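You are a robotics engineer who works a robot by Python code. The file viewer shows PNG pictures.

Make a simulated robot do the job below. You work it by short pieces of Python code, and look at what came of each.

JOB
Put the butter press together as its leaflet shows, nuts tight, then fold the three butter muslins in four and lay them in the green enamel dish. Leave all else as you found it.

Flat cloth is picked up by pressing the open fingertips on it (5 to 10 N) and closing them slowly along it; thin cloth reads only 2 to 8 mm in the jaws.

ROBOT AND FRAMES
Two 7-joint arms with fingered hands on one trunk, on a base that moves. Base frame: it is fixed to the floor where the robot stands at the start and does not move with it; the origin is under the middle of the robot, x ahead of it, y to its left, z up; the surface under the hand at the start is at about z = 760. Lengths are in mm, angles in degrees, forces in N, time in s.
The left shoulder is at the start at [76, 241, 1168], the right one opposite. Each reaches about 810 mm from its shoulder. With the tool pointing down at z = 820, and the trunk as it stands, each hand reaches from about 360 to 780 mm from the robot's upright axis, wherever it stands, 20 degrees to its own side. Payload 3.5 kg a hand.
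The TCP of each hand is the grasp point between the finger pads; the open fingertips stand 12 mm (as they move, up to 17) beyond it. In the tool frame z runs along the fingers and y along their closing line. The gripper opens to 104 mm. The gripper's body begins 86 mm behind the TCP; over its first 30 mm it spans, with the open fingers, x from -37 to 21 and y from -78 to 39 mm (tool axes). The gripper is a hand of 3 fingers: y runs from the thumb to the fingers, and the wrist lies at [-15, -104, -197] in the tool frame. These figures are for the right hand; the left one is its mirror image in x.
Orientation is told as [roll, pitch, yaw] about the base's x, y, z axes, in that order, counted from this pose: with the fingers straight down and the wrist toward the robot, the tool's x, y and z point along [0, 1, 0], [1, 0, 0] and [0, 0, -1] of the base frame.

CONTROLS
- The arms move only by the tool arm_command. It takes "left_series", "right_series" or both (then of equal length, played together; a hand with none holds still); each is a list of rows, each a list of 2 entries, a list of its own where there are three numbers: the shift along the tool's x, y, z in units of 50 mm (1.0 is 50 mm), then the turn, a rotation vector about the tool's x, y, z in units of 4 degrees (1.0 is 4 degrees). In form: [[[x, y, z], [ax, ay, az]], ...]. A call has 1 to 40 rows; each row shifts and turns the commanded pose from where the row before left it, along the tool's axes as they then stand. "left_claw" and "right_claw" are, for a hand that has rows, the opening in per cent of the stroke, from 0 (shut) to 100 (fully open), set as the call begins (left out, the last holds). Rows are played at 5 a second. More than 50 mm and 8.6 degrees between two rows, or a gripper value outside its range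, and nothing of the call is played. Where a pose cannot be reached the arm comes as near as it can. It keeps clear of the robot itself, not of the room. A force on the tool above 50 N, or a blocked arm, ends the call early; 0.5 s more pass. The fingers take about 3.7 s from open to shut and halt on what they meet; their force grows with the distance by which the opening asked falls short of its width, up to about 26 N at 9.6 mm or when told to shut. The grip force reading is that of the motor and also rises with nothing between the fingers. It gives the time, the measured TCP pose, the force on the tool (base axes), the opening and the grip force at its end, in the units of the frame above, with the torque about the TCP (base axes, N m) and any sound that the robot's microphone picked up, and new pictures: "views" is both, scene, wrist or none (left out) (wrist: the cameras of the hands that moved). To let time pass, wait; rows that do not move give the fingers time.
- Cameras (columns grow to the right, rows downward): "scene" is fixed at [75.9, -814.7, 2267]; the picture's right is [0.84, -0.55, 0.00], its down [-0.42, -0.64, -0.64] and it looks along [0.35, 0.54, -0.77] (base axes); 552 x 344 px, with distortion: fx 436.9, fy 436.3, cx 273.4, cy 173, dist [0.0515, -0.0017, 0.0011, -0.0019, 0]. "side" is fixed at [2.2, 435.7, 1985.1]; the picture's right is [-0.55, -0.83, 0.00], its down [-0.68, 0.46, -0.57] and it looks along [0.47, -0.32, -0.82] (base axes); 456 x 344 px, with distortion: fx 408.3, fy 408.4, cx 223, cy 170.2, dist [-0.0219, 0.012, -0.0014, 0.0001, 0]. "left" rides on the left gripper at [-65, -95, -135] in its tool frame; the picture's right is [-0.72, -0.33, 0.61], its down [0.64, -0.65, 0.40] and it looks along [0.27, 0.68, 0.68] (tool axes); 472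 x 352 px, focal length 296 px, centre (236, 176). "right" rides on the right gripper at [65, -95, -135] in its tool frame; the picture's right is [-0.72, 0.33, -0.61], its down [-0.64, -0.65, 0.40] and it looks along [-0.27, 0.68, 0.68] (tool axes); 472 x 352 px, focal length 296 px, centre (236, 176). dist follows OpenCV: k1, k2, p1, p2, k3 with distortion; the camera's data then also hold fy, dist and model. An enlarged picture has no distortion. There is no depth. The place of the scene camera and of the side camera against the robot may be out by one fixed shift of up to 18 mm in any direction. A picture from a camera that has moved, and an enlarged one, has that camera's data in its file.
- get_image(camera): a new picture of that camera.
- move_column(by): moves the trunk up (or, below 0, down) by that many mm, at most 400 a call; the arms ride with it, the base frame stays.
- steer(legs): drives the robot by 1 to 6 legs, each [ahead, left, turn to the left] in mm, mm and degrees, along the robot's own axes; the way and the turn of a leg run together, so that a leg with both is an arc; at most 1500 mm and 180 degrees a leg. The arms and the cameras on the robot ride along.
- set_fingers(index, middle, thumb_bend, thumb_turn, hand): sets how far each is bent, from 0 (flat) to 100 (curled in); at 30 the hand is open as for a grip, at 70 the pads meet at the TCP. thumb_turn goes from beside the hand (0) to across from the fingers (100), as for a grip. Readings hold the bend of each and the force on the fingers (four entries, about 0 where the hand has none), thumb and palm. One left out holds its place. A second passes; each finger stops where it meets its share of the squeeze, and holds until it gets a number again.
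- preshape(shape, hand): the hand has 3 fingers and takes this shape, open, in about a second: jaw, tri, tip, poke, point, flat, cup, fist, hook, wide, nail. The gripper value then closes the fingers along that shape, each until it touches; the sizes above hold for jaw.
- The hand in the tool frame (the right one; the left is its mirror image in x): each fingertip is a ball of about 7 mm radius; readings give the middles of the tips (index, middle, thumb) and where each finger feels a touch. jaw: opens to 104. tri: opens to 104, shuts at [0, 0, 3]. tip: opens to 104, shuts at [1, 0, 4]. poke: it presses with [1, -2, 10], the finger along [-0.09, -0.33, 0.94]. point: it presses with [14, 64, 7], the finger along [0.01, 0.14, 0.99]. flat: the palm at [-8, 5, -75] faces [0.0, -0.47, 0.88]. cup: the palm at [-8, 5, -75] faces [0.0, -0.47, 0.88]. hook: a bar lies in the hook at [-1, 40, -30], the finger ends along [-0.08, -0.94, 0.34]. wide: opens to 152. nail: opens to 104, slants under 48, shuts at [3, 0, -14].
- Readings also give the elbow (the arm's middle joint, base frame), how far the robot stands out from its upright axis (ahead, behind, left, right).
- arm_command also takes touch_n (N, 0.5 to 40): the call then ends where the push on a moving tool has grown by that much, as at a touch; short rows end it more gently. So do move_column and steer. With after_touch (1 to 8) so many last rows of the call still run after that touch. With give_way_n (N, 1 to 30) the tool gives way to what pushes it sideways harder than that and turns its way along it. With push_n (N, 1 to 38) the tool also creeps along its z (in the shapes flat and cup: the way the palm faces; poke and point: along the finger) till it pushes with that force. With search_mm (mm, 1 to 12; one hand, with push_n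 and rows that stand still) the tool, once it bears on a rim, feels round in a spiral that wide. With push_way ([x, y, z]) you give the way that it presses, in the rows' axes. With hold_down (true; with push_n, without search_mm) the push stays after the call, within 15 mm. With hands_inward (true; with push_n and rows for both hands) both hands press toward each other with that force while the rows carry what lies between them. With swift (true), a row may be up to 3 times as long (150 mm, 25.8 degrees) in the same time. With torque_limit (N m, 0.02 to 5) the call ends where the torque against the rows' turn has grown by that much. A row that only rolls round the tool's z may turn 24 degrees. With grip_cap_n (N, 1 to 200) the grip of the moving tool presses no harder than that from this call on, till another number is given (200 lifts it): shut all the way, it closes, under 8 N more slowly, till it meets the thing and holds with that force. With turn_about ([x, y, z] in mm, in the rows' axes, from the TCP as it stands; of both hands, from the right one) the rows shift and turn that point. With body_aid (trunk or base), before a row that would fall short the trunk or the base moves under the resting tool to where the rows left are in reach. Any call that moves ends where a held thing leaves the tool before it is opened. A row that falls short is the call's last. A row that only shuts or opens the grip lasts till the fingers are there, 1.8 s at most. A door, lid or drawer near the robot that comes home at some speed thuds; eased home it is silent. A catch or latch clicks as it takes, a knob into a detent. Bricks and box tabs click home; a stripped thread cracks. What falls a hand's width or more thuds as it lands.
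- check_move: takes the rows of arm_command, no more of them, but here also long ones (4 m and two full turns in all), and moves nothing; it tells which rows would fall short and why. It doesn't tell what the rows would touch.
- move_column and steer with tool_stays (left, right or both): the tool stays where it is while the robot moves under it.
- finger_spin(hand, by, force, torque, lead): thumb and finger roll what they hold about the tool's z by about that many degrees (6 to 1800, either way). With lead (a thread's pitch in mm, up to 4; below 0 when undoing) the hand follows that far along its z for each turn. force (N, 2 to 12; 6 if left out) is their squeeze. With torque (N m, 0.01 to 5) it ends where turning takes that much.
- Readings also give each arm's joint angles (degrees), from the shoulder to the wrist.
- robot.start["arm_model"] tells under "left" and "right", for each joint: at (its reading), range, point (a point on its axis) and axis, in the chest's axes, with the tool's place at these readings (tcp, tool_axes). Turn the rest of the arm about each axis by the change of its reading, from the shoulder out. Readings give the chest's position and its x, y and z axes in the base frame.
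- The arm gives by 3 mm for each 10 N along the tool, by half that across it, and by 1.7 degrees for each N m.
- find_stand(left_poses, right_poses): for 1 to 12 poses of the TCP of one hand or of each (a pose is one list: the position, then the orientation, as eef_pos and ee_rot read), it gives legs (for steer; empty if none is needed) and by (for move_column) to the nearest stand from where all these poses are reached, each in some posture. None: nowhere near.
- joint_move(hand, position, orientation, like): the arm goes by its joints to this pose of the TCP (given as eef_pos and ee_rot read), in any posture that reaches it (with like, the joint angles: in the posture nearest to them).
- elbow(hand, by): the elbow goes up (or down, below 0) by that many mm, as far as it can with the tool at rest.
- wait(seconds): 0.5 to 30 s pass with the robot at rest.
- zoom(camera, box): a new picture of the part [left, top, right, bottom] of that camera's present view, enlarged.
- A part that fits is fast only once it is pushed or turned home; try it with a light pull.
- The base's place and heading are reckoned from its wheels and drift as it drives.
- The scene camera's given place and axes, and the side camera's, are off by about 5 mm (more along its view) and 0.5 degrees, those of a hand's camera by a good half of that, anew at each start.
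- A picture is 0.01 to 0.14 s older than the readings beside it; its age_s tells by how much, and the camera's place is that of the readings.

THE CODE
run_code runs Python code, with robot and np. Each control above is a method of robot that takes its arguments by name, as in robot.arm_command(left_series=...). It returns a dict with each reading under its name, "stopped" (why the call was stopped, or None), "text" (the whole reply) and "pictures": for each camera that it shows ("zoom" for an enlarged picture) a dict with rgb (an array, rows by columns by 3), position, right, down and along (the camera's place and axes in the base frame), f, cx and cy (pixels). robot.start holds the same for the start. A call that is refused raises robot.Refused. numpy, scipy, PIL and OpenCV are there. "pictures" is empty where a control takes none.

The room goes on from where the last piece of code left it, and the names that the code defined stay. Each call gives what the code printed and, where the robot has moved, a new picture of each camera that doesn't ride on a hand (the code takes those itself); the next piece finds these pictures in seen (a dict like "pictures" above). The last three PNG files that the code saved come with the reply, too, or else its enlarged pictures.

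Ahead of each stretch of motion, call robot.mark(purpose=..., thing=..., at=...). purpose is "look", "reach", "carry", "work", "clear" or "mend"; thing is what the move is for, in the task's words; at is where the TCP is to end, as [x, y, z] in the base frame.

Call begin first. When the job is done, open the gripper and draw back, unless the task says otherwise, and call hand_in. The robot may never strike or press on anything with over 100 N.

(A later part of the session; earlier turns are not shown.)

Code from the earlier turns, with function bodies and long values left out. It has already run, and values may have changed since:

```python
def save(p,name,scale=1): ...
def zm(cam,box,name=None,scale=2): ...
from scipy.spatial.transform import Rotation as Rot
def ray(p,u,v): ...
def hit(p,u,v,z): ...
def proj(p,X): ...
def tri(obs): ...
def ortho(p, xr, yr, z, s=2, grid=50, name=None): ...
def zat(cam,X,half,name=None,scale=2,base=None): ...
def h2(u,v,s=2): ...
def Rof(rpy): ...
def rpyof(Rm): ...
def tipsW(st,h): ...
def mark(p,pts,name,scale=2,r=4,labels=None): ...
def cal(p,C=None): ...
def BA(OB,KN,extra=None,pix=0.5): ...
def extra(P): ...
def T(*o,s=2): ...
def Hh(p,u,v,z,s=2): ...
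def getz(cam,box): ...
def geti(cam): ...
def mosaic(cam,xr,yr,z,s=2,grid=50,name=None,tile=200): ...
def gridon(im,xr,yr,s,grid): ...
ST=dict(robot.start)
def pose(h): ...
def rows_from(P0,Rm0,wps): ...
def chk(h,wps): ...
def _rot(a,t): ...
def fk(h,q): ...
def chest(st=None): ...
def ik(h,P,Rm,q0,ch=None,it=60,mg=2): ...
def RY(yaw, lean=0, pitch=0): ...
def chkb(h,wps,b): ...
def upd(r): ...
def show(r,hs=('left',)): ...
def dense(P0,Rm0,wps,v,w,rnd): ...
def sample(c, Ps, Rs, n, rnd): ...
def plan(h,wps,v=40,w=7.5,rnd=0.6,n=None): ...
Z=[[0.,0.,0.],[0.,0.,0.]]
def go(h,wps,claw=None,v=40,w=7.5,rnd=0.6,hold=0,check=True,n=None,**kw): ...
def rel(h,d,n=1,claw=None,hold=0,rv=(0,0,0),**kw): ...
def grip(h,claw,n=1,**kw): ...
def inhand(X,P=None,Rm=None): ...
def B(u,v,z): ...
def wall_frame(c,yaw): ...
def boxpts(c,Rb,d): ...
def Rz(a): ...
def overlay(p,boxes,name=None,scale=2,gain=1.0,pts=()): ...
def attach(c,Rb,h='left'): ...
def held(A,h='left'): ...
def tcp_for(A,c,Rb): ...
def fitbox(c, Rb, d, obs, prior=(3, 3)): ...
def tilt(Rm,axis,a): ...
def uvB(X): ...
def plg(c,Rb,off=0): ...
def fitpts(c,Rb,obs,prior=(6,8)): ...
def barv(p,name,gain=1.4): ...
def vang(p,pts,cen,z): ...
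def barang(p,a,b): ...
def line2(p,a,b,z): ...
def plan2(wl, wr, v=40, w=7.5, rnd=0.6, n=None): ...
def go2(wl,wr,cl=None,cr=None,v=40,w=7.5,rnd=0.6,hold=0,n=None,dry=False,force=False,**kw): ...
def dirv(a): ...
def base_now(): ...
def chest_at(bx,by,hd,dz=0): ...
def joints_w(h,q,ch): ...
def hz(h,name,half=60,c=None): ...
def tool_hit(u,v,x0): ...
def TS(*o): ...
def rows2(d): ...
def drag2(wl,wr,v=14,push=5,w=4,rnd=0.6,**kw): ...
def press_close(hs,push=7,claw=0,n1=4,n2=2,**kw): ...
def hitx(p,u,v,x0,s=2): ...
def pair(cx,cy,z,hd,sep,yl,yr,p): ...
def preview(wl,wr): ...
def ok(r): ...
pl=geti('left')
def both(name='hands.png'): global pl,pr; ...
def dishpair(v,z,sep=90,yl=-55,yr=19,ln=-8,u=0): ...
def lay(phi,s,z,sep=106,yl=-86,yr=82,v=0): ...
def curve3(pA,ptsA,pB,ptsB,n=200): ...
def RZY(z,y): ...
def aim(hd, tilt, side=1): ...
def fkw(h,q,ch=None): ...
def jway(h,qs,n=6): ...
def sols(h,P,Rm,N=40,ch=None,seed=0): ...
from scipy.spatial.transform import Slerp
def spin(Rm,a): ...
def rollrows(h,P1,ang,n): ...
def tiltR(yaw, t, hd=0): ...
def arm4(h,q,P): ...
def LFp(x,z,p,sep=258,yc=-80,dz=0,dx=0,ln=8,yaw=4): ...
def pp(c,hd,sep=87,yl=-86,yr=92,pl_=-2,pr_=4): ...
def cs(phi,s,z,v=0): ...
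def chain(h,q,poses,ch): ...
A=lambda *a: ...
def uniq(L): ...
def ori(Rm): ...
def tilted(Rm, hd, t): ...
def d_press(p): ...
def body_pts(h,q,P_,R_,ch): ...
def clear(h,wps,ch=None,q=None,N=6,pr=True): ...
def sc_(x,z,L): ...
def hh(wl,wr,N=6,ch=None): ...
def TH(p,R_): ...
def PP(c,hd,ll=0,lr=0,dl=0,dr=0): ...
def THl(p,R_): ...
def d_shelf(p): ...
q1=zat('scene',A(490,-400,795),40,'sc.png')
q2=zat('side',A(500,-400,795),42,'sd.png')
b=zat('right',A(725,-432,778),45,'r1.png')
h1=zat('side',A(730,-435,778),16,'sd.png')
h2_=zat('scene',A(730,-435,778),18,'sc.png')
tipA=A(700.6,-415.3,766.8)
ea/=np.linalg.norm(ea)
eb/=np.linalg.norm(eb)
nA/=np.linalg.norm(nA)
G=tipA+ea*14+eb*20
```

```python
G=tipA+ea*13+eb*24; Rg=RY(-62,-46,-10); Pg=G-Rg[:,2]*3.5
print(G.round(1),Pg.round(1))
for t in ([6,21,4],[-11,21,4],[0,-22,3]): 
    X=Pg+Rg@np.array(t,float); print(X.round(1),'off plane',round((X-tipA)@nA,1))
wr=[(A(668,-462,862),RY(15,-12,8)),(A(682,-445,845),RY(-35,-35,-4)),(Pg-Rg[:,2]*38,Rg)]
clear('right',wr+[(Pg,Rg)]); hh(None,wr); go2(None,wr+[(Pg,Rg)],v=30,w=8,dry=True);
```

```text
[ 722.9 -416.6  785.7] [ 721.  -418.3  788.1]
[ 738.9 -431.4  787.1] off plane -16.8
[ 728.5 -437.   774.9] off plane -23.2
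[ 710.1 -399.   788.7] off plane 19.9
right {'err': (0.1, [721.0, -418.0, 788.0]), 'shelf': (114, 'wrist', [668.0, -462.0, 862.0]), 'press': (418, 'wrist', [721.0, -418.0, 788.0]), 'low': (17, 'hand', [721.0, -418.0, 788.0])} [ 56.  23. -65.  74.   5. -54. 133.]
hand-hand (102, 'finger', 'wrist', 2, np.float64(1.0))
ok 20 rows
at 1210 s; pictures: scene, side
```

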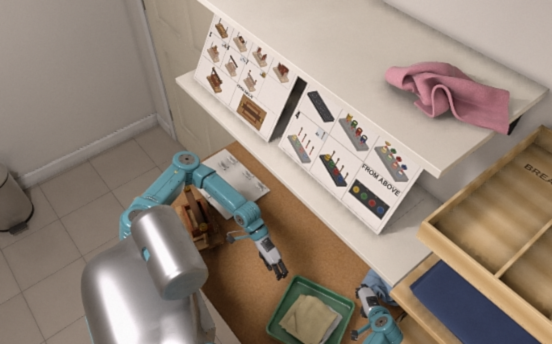

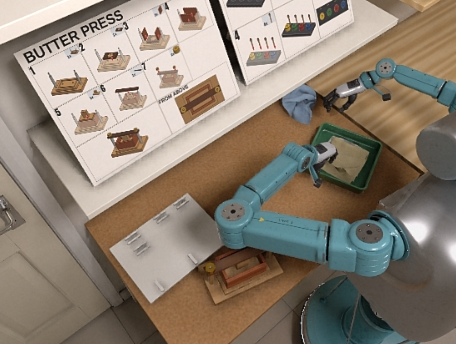

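```python
robot.mark(purpose='reach',thing='blue butter muslin',at=[721,-418,788])
r=go('right',wr,claw=23,v=30,w=8,hold=1)
a=hz('right','r1.png',80,c=(715,-420,790))
h1=zat('side',A(715,-425,790),18,'sd.png'); h1['cam']='side'
h2_=zat('scene',A(715,-425,790),20,'sc.png'); h2_['cam']='scene'
```

```text
t 1213.8 stopped: None
right pos [700.5, -437.3, 813.4] rot [46.6, 7.3, -55.0] F [-0.5, -1.2, 0.5] T [0.1, 0.02, 0.16] gap 25.7 gf 0.0 tips [[6.4, 18.5, 3.9], [-11.3, 19.8, 4.1], [0.0, -19.9, 3.1]] ff [0.1, 0.0, 0.0, 0.0, 0.0, 0.0] q [54.6, 29.6, -62.7, 85.0, 7.0, -58.7, 131.6]
right joints allow a turn about the tool's z of: [110.0, -140.0]
at 1214 s; pictures: scene, side, r1.png, sd.png, sc.png
```

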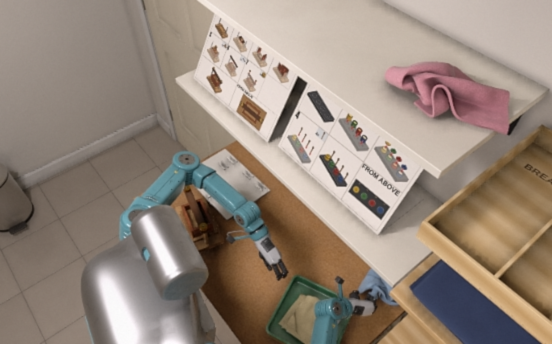

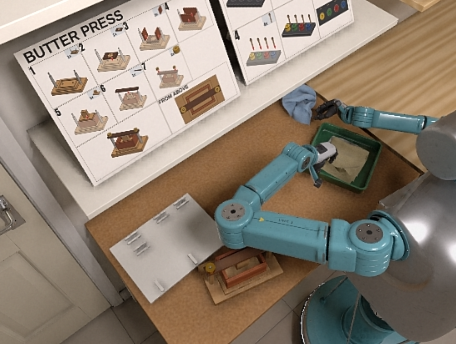

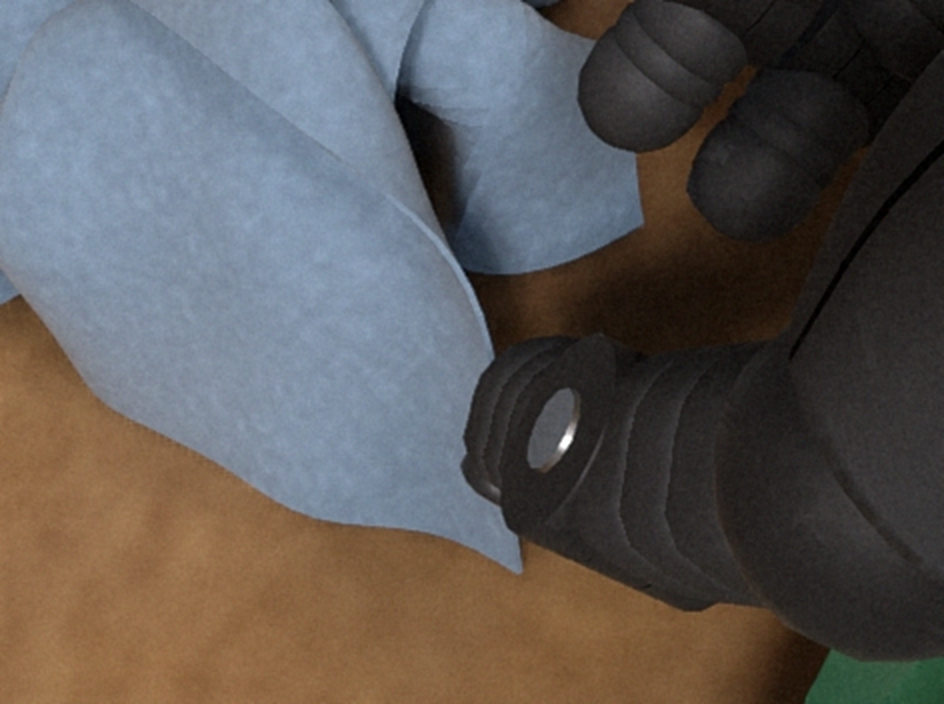

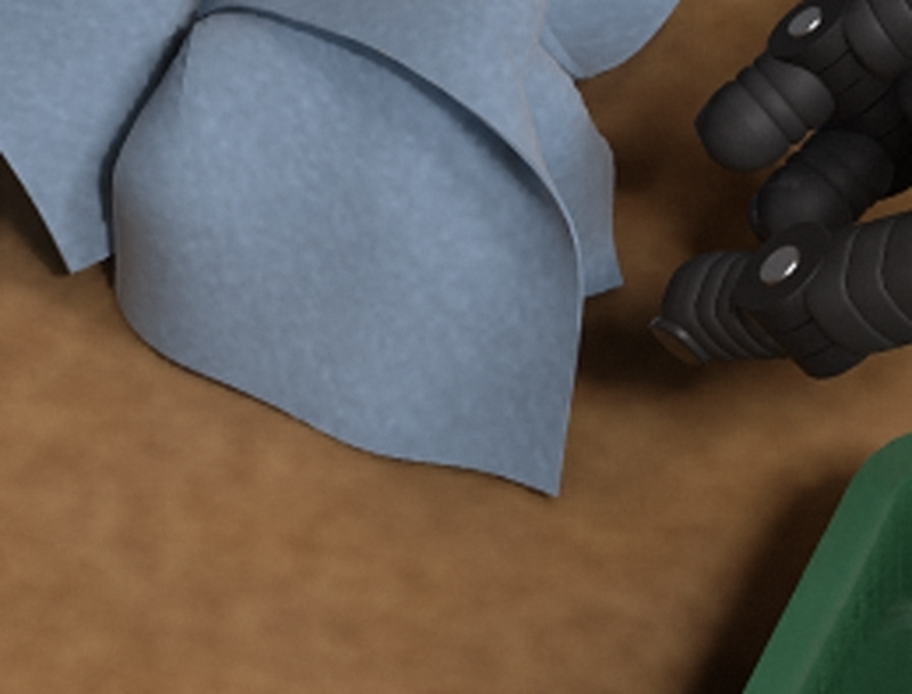

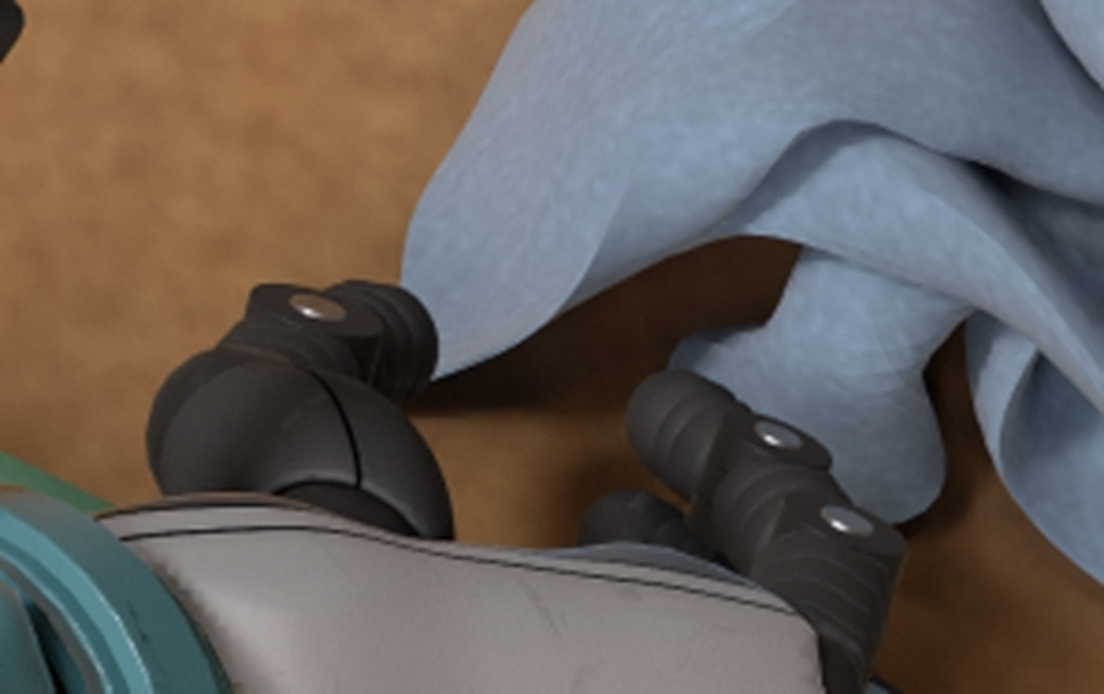

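```python
X,e=TS((b,153,208),(a,522,574)); print(X,e,X-tipA)
curve3(a,[(492,350),(470,290),(435,240),(400,205)],b,[(153,208),(250,215),(350,220),(450,222),(520,214),(600,187),(700,138),(770,105)])
print('B flap',Hh(a,642,226,765).round(),Hh(a,520,274,768).round(),Hh(a,465,270,770).round())
```

```text
[ 703.9 -412.   762.3] [1. 1.] [ 3.3  3.3 -4.5]
(492, 350) -> [417. 221.] [ 716.8 -422.3  785. ] 0.1
(470, 290) -> [497. 217.] [ 721.4 -423.8  790.8] 0.1
(435, 240) -> [577. 195.] [ 726.  -423.5  796.6] 0.0
(400, 205) -> [636. 169.] [ 729.7 -422.3  800.9] 0.0
B flap [ 730. -449.  765.] [ 733. -432.  768.] [ 737. -427.  770.]
at 1214 s; pictures: none, as the robot has not moved
```

```python
G=A(703.9,-412,762.5)+ea*11+eb*28; Pg=G-Rg[:,2]*3.5; print(Pg)
r=go('right',[(Pg-Rg[:,2]*20,Rg),(Pg,Rg)],v=14)
r=upd(robot.arm_command(right_series=[Z]*7,right_claw=0,grip_cap_n=12)); show(r,('right',))
a=hz('right','r1.png',80)
h2_=zat('scene',A(725,-420,790),20,'sc.png'); h2_['cam']='scene'
```

```text
[ 724.5 -417.3  787.2]
t 1215.3 stopped: None
right pos [723.7, -416.7, 786.9] rot [46.3, 6.6, -54.5] F [0.4, -1.2, 1.2] T [0.08, 0.18, 0.17] gap 25.7 gf 0.1 tips [[6.4, 18.5, 3.9], [-11.3, 19.8, 4.1], [0.0, -19.9, 3.1]] ff [0.0, 0.1, 0.0, 0.0, 0.0, 0.0] q [55.6, 22.2, -63.5, 72.7, 4.2, -53.2, 131.2]
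right joints allow a turn about the tool's z of: [80.0, -50.0]
t 1218.5 stopped: None
right pos [723.8, -416.7, 787.2] rot [46.3, 6.6, -54.5] F [0.5, -1.3, 1.1] T [0.1, 0.15, 0.18] gap 0.0 gf 11.9 tips [[5.2, -0.5, 2.5], [-11.0, -0.7, 4.0], [-1.1, -9.3, 2.3]] ff [0.0, 0.0, 0.0, 0.0, 0.0, 0.0] q [55.6, 22.2, -63.5, 72.7, 4.2, -53.3, 131.2]
left_mean force: [-0.48, -0.17, -0.57] | right_mean force: [0.26, -1.08, 0.85] | right joints allow a turn about the tool's z of: [80.0, -50.0]
at 1219 s; pictures: scene, side, r1.png, sc.png
```

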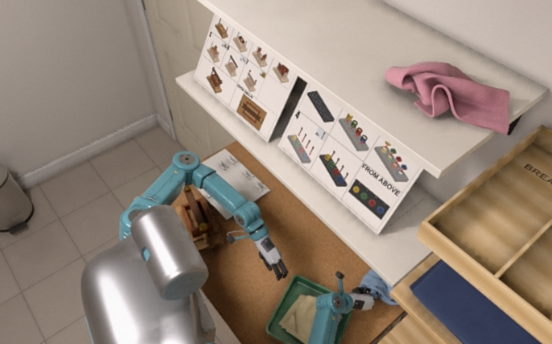

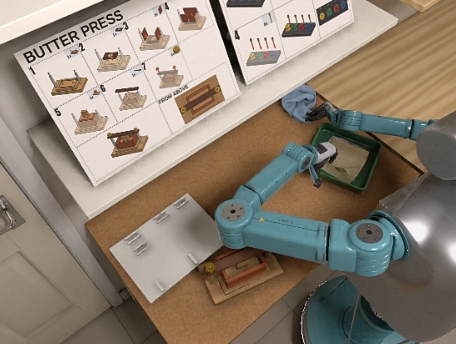

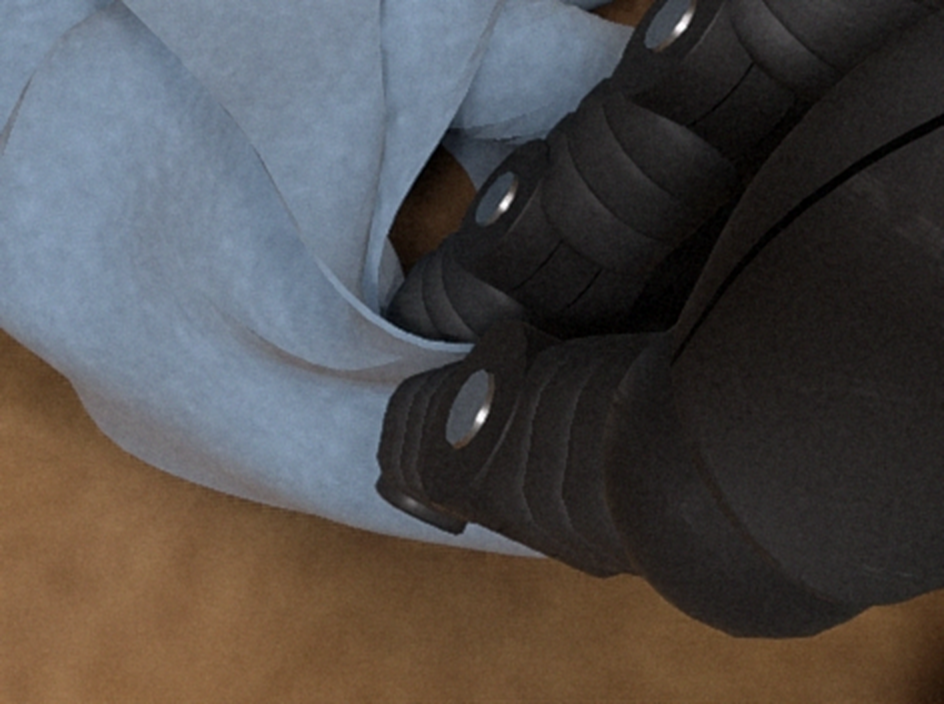

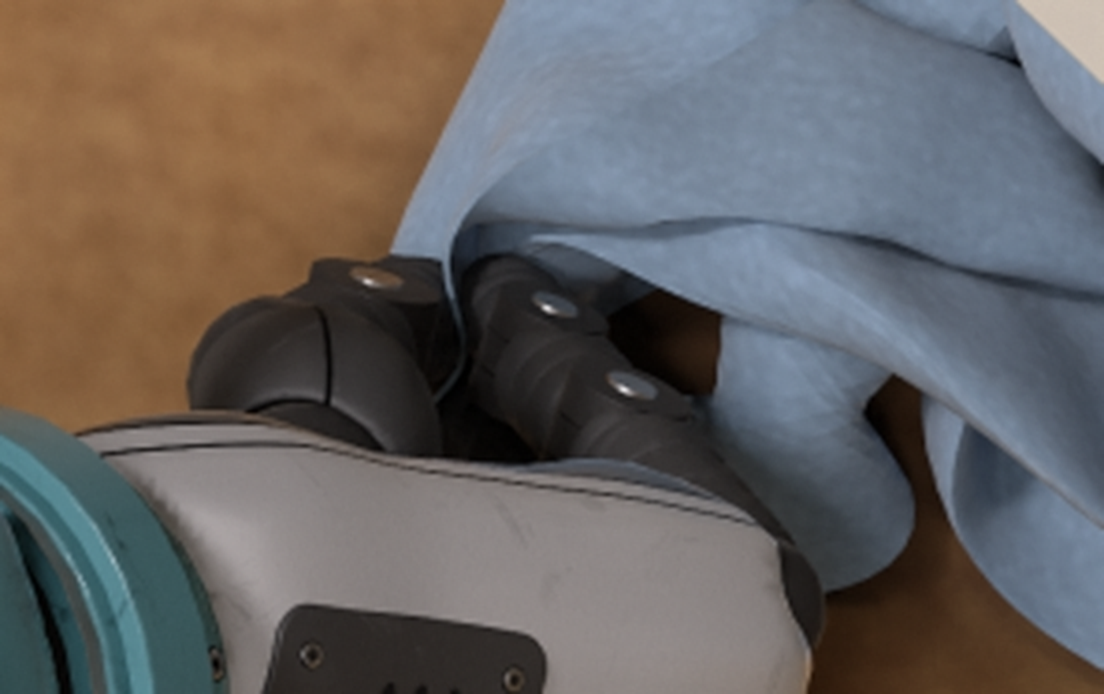

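```python
wr=[(A(724,-408,830),RY(-58,-42,-6)),(A(722,-385,890),RY(-40,-28,10)),(A(715,-360,945),RY(-20,-12,22))]
q=clear('right',wr); hh(None,wr)
bx,by,bh=base_now()
for dh in (0,8,16):
    ch=chest_at(bx,by,bh+dh)
    for h,qq in (('left',ST['left_joint angles']),('right',q)):
        P_,R_=fkw(h,np.array(qq,float),ch)[:2]
        B=body_pts(h,np.array(qq,float),P_,R_,ch)
        print(dh,h,np.round(P_),'shelf',round(min(d_shelf(p)-r for p,r,n in B)),'press',round(min(d_press(p)-r for p,r,n in B)))
```

```text
right {'err': (0.2, [724.0, -415.0, 794.0]), 'shelf': (68, 'wrist', [715.0, -360.0, 945.0]), 'press': (371, 'wrist', [715.0, -360.0, 945.0]), 'low': (25, 'hand', [724.0, -415.0, 794.0])} [ 79.  19. -77.  87.  13. -80.  92.]
hand-hand (57, 'knuckle', 'wrist', 2, np.float64(0.67))
0 left [ 464. -240.  905.] shelf 104 press 122
0 right [ 715. -360.  945.] shelf 68 press 371
8 left [ 459. -182.  905.] shelf 116 press 112
8 right [ 724. -266.  945.] shelf 65 press 319
16 left [ 446. -126.  905.] shelf 135 press 93
16 right [ 720. -172.  945.] shelf 64 press 268
at 1219 s; pictures: none, as the robot has not moved
```

```python
robot.mark(purpose='carry',thing='blue butter muslin',at=[490,-150,1168])
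r=go('right',wr,v=28)
if r and not r['stopped']:
    r=upd(robot.steer(legs=[[0,0,16]])); show(r,('left','right')); print(base_now())
both('hands.png')
p1=zat('scene',A(720,-230,830),60,'sc.png'); p1['cam']='scene'
p2=zat('side',A(720,-230,830),70,'sd.png'); p2['cam']='side'
```

```text
t 1221.1 stopped: None
right pos [714.9, -360.8, 945.6] rot [13.2, -21.3, -25.1] F [-0.9, -0.6, 0.2] T [0.07, -0.06, 0.07] gap 0.0 gf 11.9 tips [[5.0, -0.3, 2.6], [-11.0, -0.7, 4.0], [-1.4, -9.2, 2.8]] ff [0.0, 0.1, 0.1, 0.0, 0.1, 0.0] q [79.8, 19.1, -77.4, 87.1, 13.4, -79.4, 92.3]
right joints allow a turn about the tool's z of: [80.0, -70.0]
t 1222.7 stopped: None
left pos [447.2, -125.3, 905.2] rot [0.1, -14.9, -65.8] F [0.0, 0.1, -0.8] T [-0.04, -0.01, -0.01] gap 34.4 gf 0.0 tips [[-7.0, 25.3, 4.7], [10.3, 24.8, 5.0], [0.3, -25.1, 3.0]] ff [0.0, 0.0, 0.1, 0.0, 0.0, 0.0] q [82.6, 46.2, -89.2, 119.4, 81.0, -34.3, -8.5]
right pos [721.3, -172.1, 945.4] rot [13.2, -21.3, -9.2] F [-0.1, -0.5, 0.1] T [0.05, 0.0, 0.06] gap 0.0 gf 11.9 tips [[5.0, -0.3, 2.6], [-10.5, -0.5, 3.6], [-1.4, -9.2, 2.8]] ff [0.0, 0.0, 0.1, 0.0, 0.1, 0.1] q [79.8, 19.0, -77.4, 87.0, 13.3, -79.4, 92.3]

[  46.1 -245.3   12.9]
at 1223 s; pictures: scene, side, hands.png, sc.png, sd.png
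```

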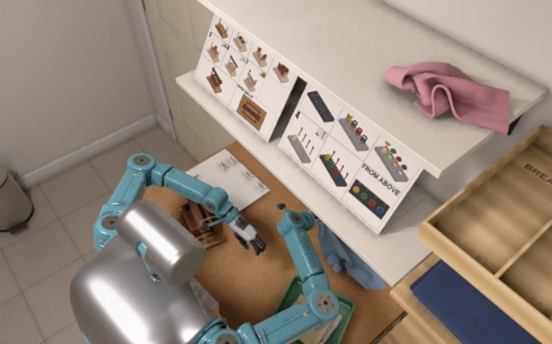

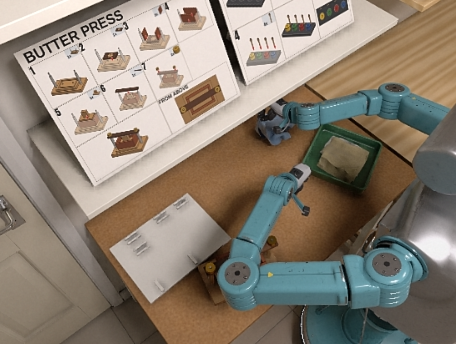

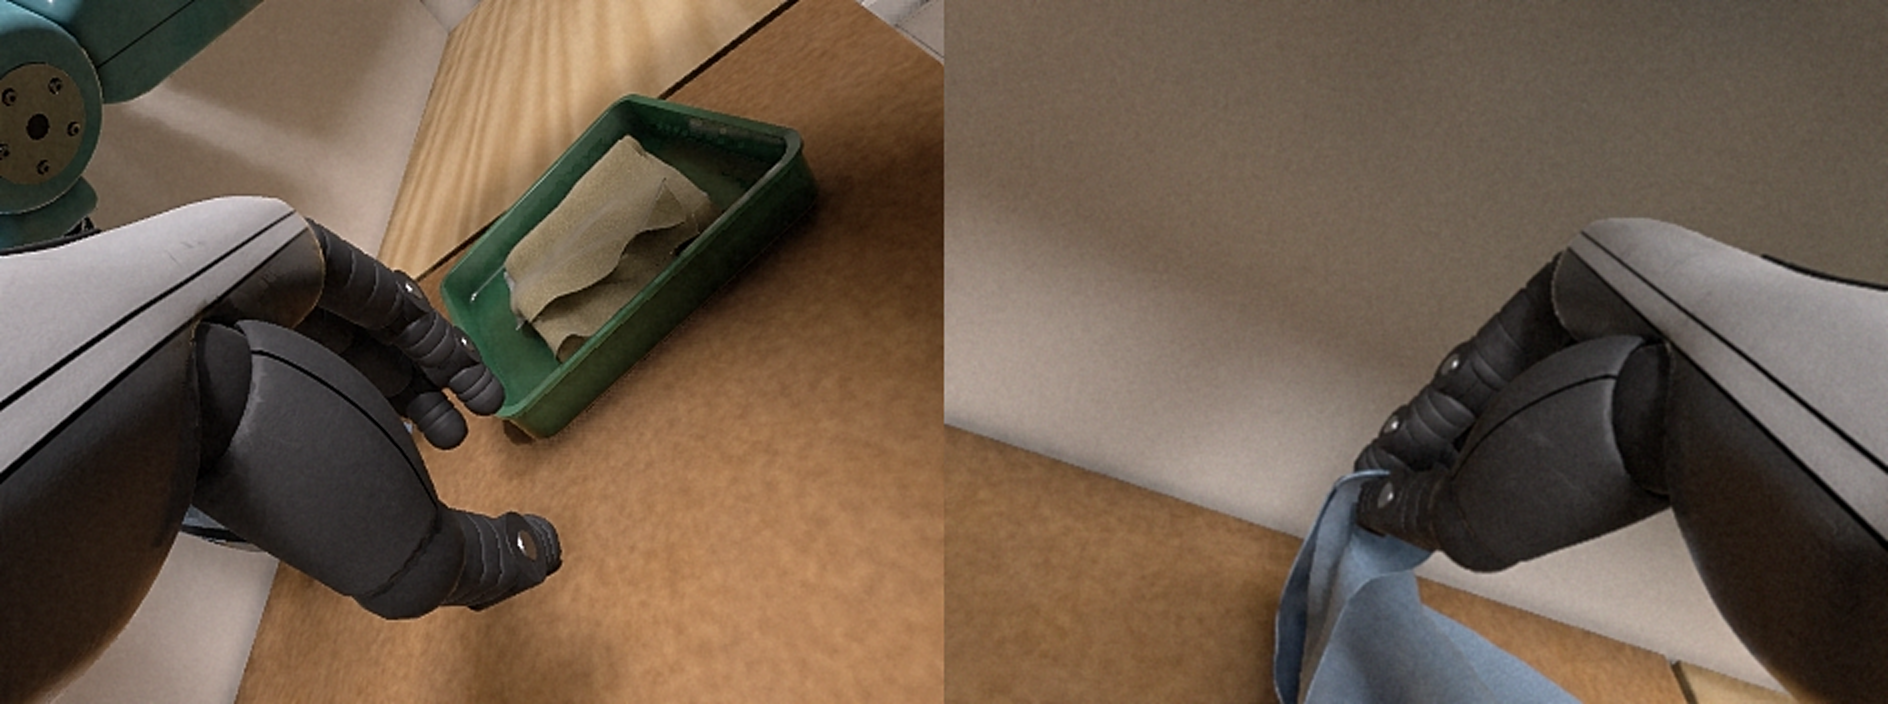

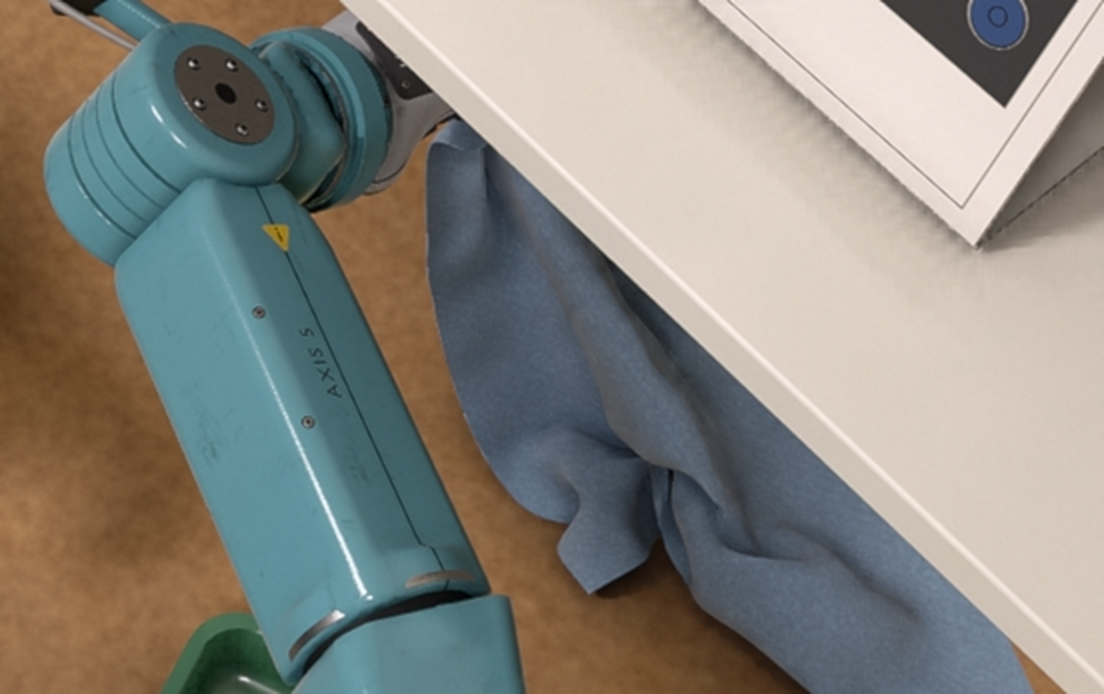

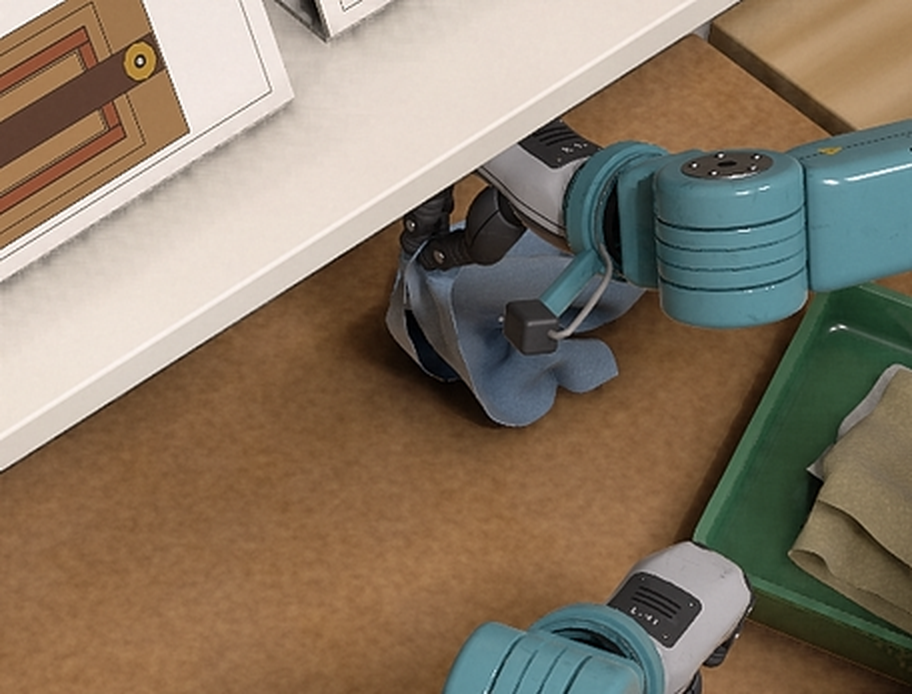

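```python
wr=[(A(680,-95,965),RY(0,0,26)),(A(590,-75,1020),RY(8,10,24)),(A(515,-115,1095),RY(15,18,14)),(A(490,-160,1160),RY(20,22,8))]
wl=[(A(470,-40,935),RY(-80,0,15)),(A(490,40,965),aim(-110,30,-1)),(A(500,40,975),aim(-118,45,-1)),(A(505,10,975),aim(-120,52,-1))]
clear('left',wl); clear('right',wr); hh(wl,wr); go2(wl,wr,v=35,dry=True);
```

```text
left {'err': (0.0, [505.0, 10.0, 975.0]), 'shelf': (49, 'wrist', [498.0, 40.0, 973.0]), 'press': (86, 'thumb', [459.0, -83.0, 920.0]), 'low': (199, 'knuckle', [451.0, -111.0, 910.0])} [ 84.  51. -81.  81. 140. -61. -13.]
right {'err': (0.1, [511.0, -122.0, 1106.0]), 'shelf': (22, 'knuckle', [502.0, -138.0, 1128.0]), 'press': (181, 'cam', [605.0, -78.0, 1011.0]), 'low': (203, 'elbow', [714.0, -159.0, 949.0])} [ 124.    8.  -79.  107.   70. -113.   74.]
hand-hand (-7, 'hand', 'cam', 1, np.float64(0.17))
ok 20 rows
at 1223 s; pictures: scene, side
```

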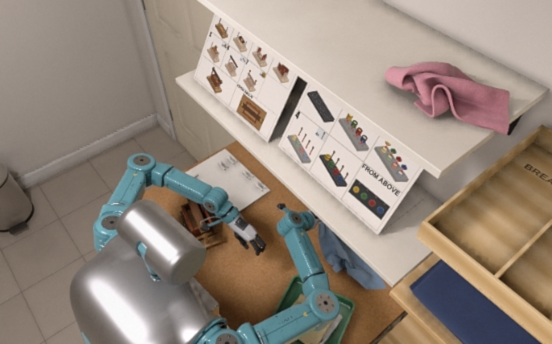

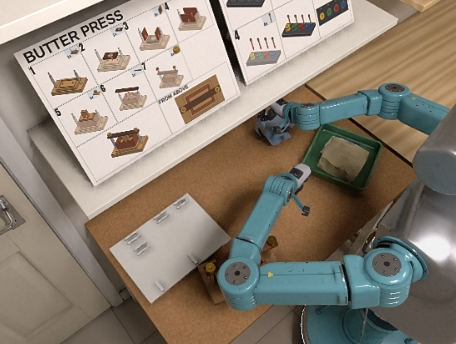

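```python
wr=[(A(690,-130,960),RY(0,-6,26)),(A(590,-115,1015),RY(10,2,24)),(A(505,-135,1090),RY(22,12,16)),(A(480,-165,1158),RY(30,18,10))]
wl=[(A(480,10,935),RY(-85,0,18)),(A(490,65,955),aim(-110,30,-1)),(A(495,50,965),aim(-116,45,-1)),(A(500,10,965),aim(-118,52,-1))]
clear('left',wl); clear('right',wr); hh(wl,wr); go2(wl,wr,v=35,dry=True);
```

```text
left {'err': (0.1, [453.0, -103.0, 910.0]), 'shelf': (60, 'wrist', [492.0, 58.0, 960.0]), 'press': (80, 'thumb', [458.0, -80.0, 915.0]), 'low': (199, 'knuckle', [453.0, -103.0, 910.0])} [ 84.  53. -83.  84. 140. -57. -13.]
right {'err': (0.1, [711.0, -158.0, 950.0]), 'shelf': (37, 'knuckle', [492.0, -150.0, 1124.0]), 'press': (203, 'cam', [607.0, -118.0, 1006.0]), 'low': (202, 'elbow', [716.0, -165.0, 948.0])} [ 115.   13.  -69.  117.   63. -113.   67.]
hand-hand (57, 'knuckle', 'cam', 1, np.float64(0.17))
ok 22 rows
at 1223 s; pictures: scene, side
```

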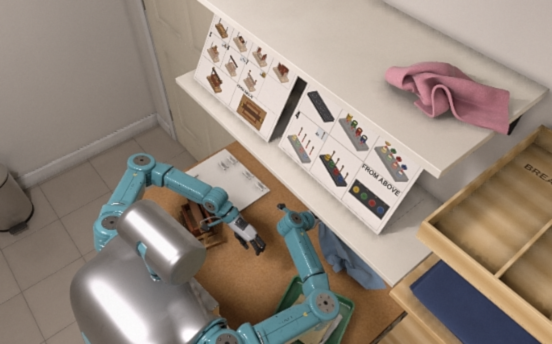

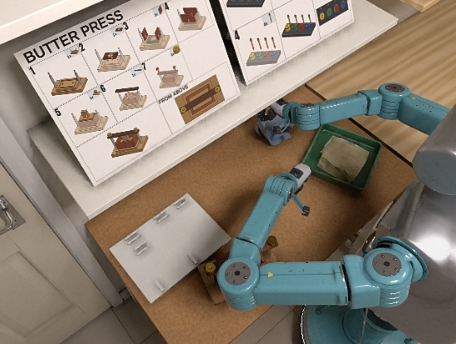

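```python
r=go2(wl,wr,cl=40,v=32,hold=3)
both('hands.png')
p1=zat('scene',A(490,-165,950),70,'sc.png'); p1['cam']='scene'
p2=zat('side',A(490,-165,970),80,'sd.png'); p2['cam']='side'
```

```text
t 1228.4 stopped: None
left pos [500.3, 10.2, 964.6] rot [-52.0, 0.3, -27.8] F [-0.4, 0.2, -1.1] T [-0.15, -0.03, 0.08] gap 40.1 gf 0.2 tips [[-6.5, 27.5, 3.2], [11.4, 28.3, 4.7], [0.5, -28.9, 3.0]] ff [0.0, 0.0, 0.0, 0.0, 0.1, 0.1] q [82.1, 52.3, -80.6, 84.2, 138.1, -57.5, -11.3]
right pos [480.0, -164.3, 1157.9] rot [-18.3, -9.3, 33.1] F [0.6, 0.0, 0.3] T [0.01, 0.1, 0.02] gap 0.0 gf 12.0 tips [[5.0, -0.3, 2.6], [-10.5, -0.5, 3.6], [-3.4, -9.7, 3.4]] ff [0.1, 0.1, 0.0, 0.1, 0.0, 0.0] q [128.9, 16.1, -82.8, 116.5, 73.4, -98.7, 73.0]
left_mean force: [-0.58, -0.16, -1.23] | right_mean force: [0.4, 0.23, 0.2] | left joints allow a turn about the tool's z of: [70.0, -150.0] | right joints allow a turn about the tool's z of: [120.0, -170.0]
elbows [214.0, 267.0, 1106.0] [437.0, -460.0, 1313.0]
at 1232 s; pictures: scene, side, hands.png, sc.png, sd.png
```

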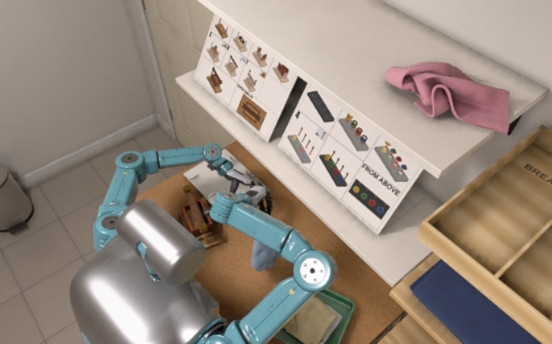

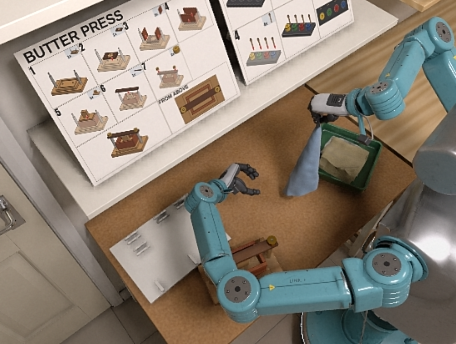

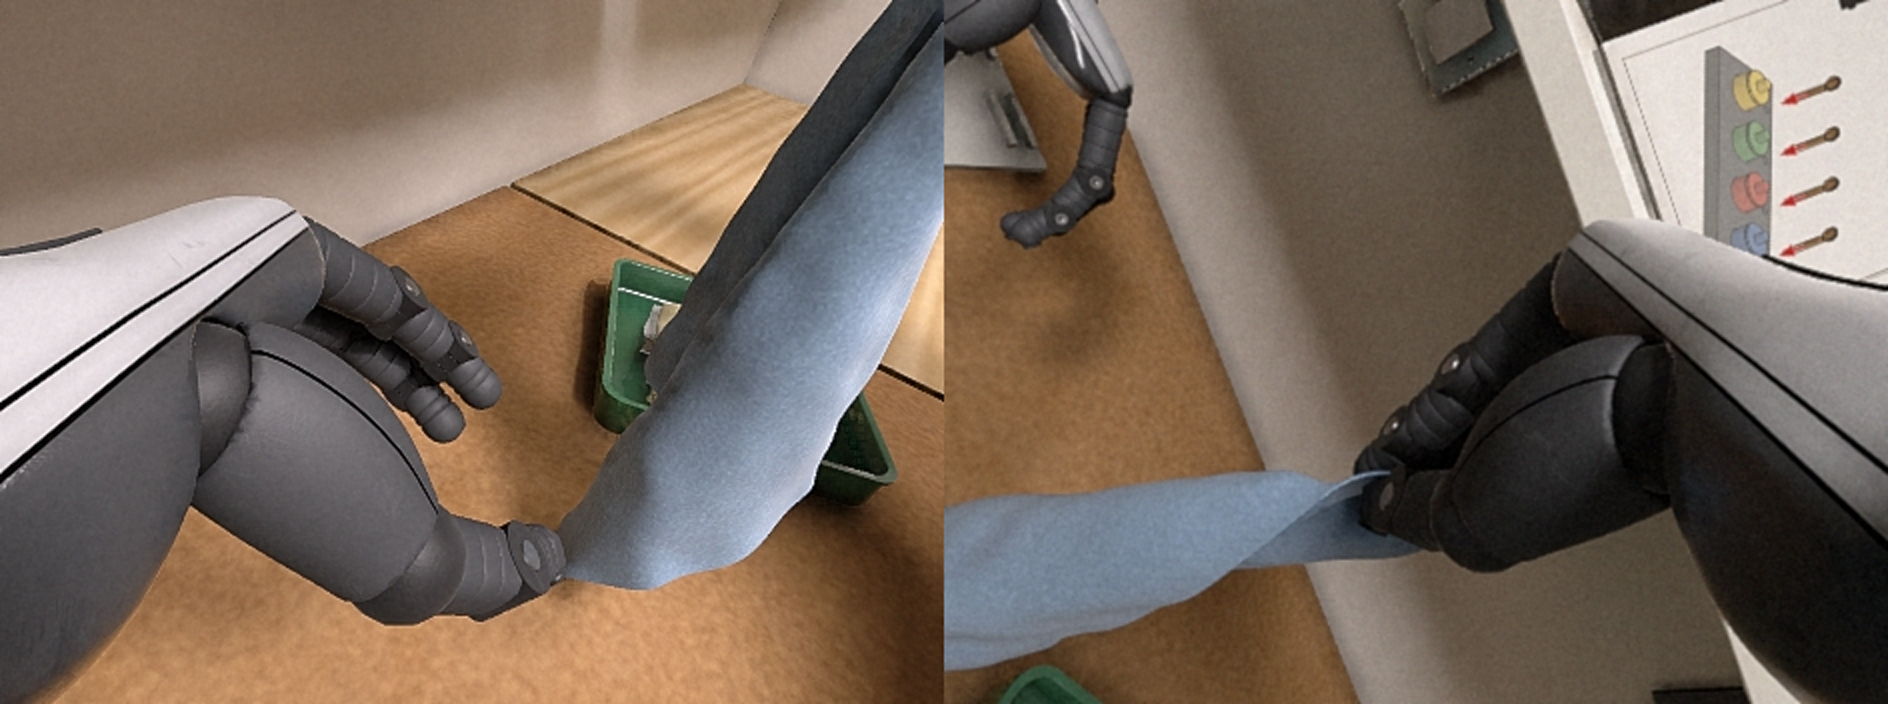

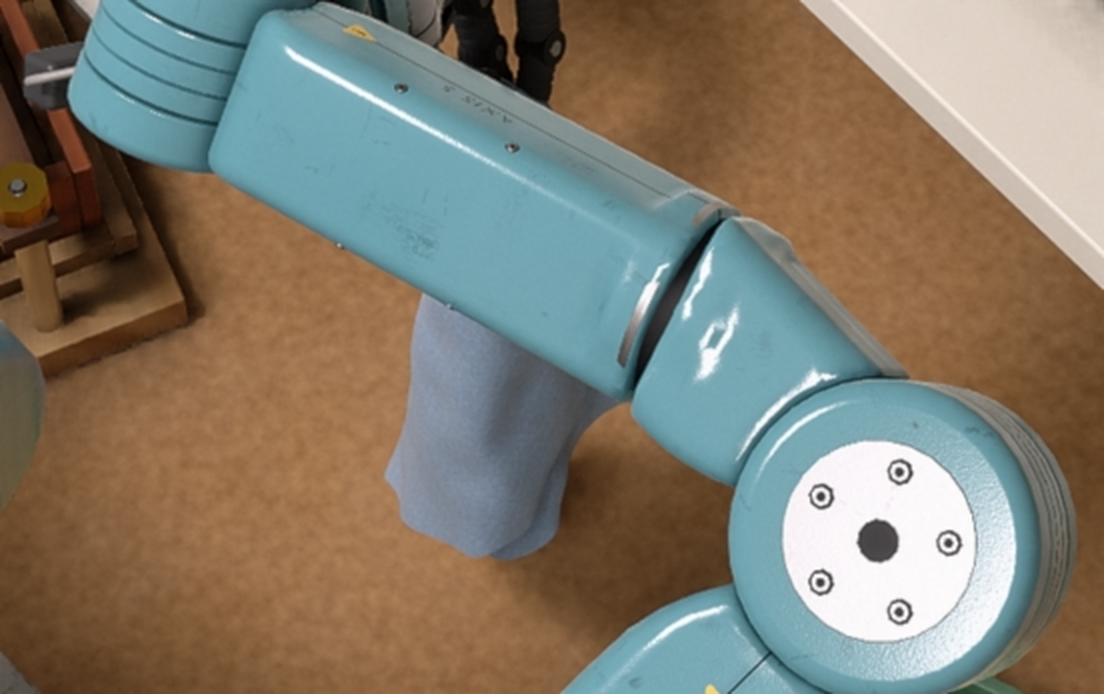

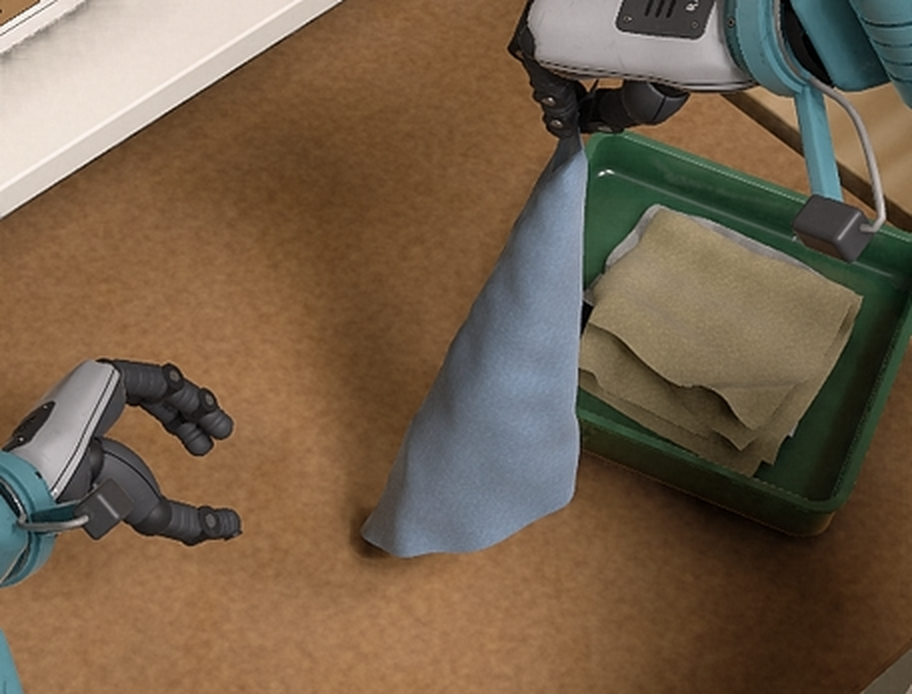

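```python
print('low',TS((pl,563,573),(p2,362,535)))
print('p',TS((pl,812,487),(p2,573,498)),TS((pl,812,487),(p1,385,476)))
a=zm('left',[270,120,472,320],'a.png',2); a['cam']='left'
b=zm('right',[0,190,220,352],'b.png',2); b['cam']='right'
c=zat('scene',A(490,-165,880),35,'c.png'); c['cam']='scene'
```

```text
low (array([ 492.2, -102.4,  801.2]), array([10.2, 10.2]))
p (array([ 416.6, -184. ,  882.4]), array([3.1, 3.1])) (array([ 416.9, -160.6,  896.9]), array([0.1, 0.1]))
at 1233 s; pictures: a.png, b.png, c.png
```

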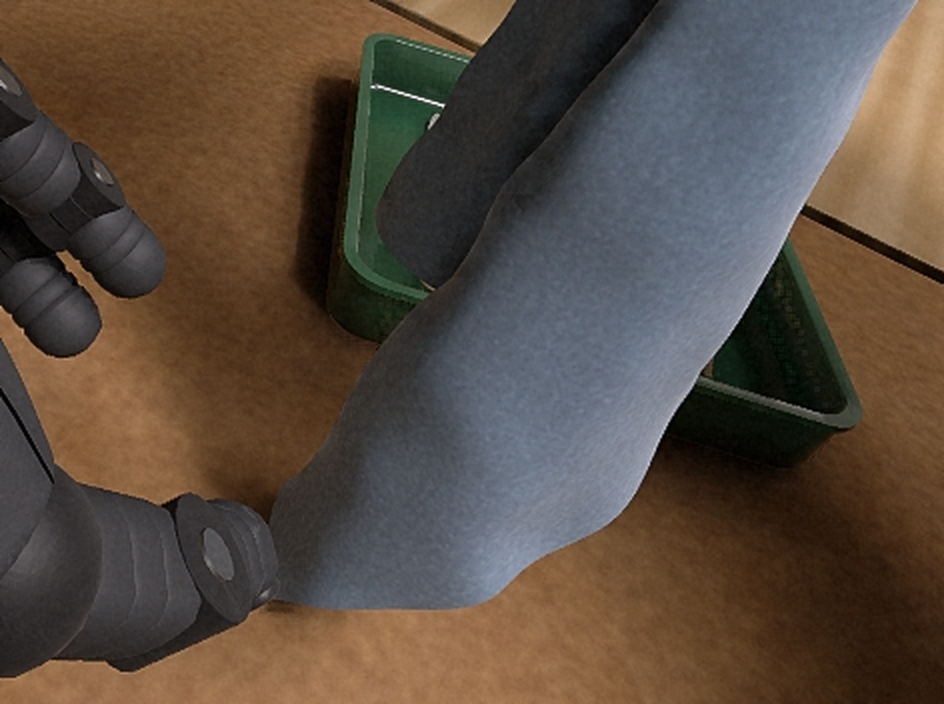

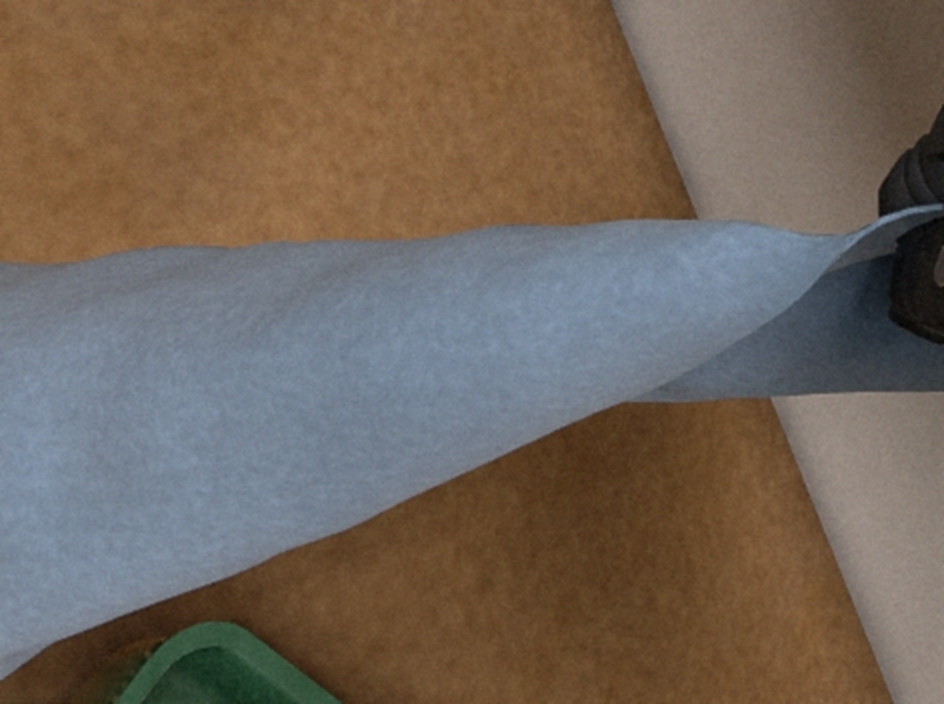

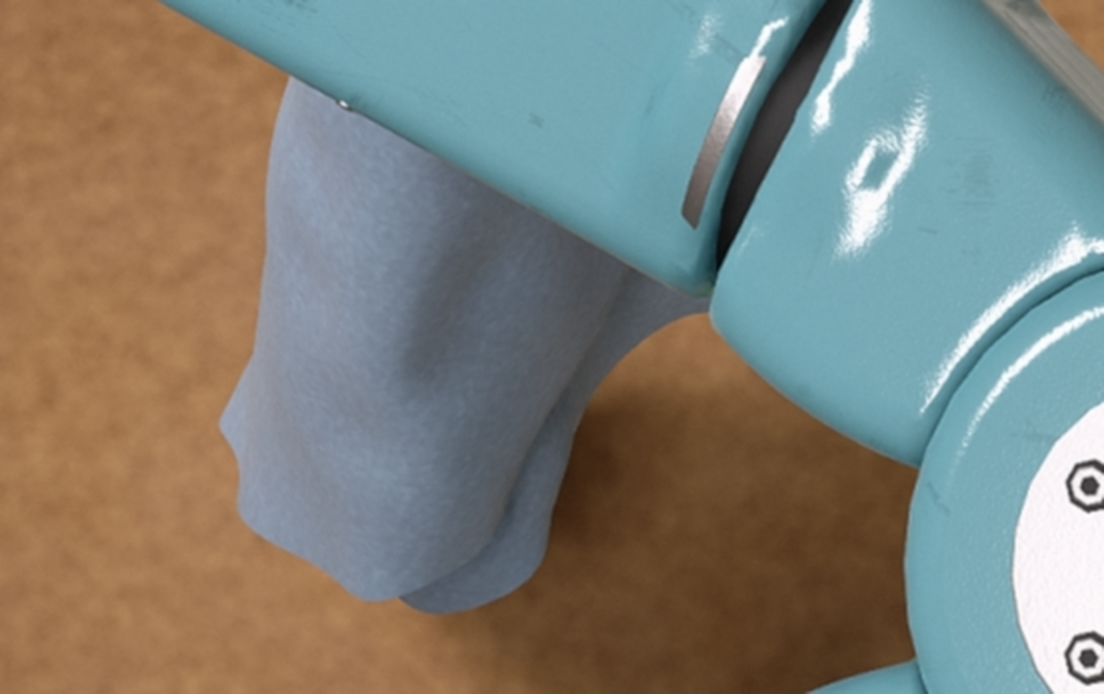

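```python
wr=[(A(478,-165,1162),RY(-20,8,10)),(A(478,-165,1165),RY(-72,-2,10))]
clear('right',wr); hh(None,wr); go2(None,wr,v=30,w=7,dry=True);
```

```text
right {'err': (0.0, [478.0, -165.0, 1165.0]), 'shelf': (35, 'cam', [478.0, -165.0, 1165.0]), 'press': (327, 'thumb', [478.0, -165.0, 1164.0]), 'low': (444, 'knuckle', [480.0, -164.0, 1159.0])} [ 154.  -21. -128.   67.  133. -113.  140.]
hand-hand (182, 'cam', 'cam', 1, np.float64(0.5))
ok 18 rows
at 1233 s; pictures: scene, side
```

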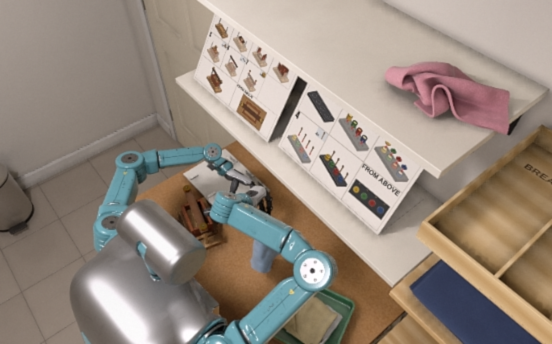

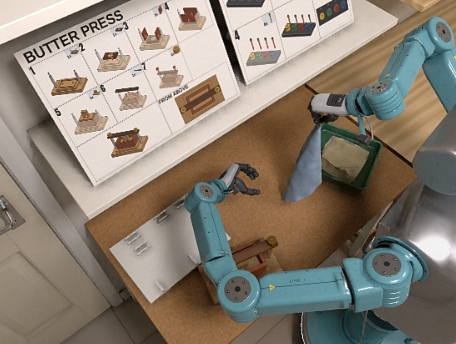

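```python
r=upd(robot.wait(seconds=2))
both('hands.png')
p1=zat('scene',A(490,-165,900),45,'sc.png'); p1['cam']='scene'
p2=zat('side',A(490,-165,950),60,'sd.png'); p2['cam']='side'
```

```text
at 1235 s; pictures: scene, side, hands.png, sc.png, sd.png
```

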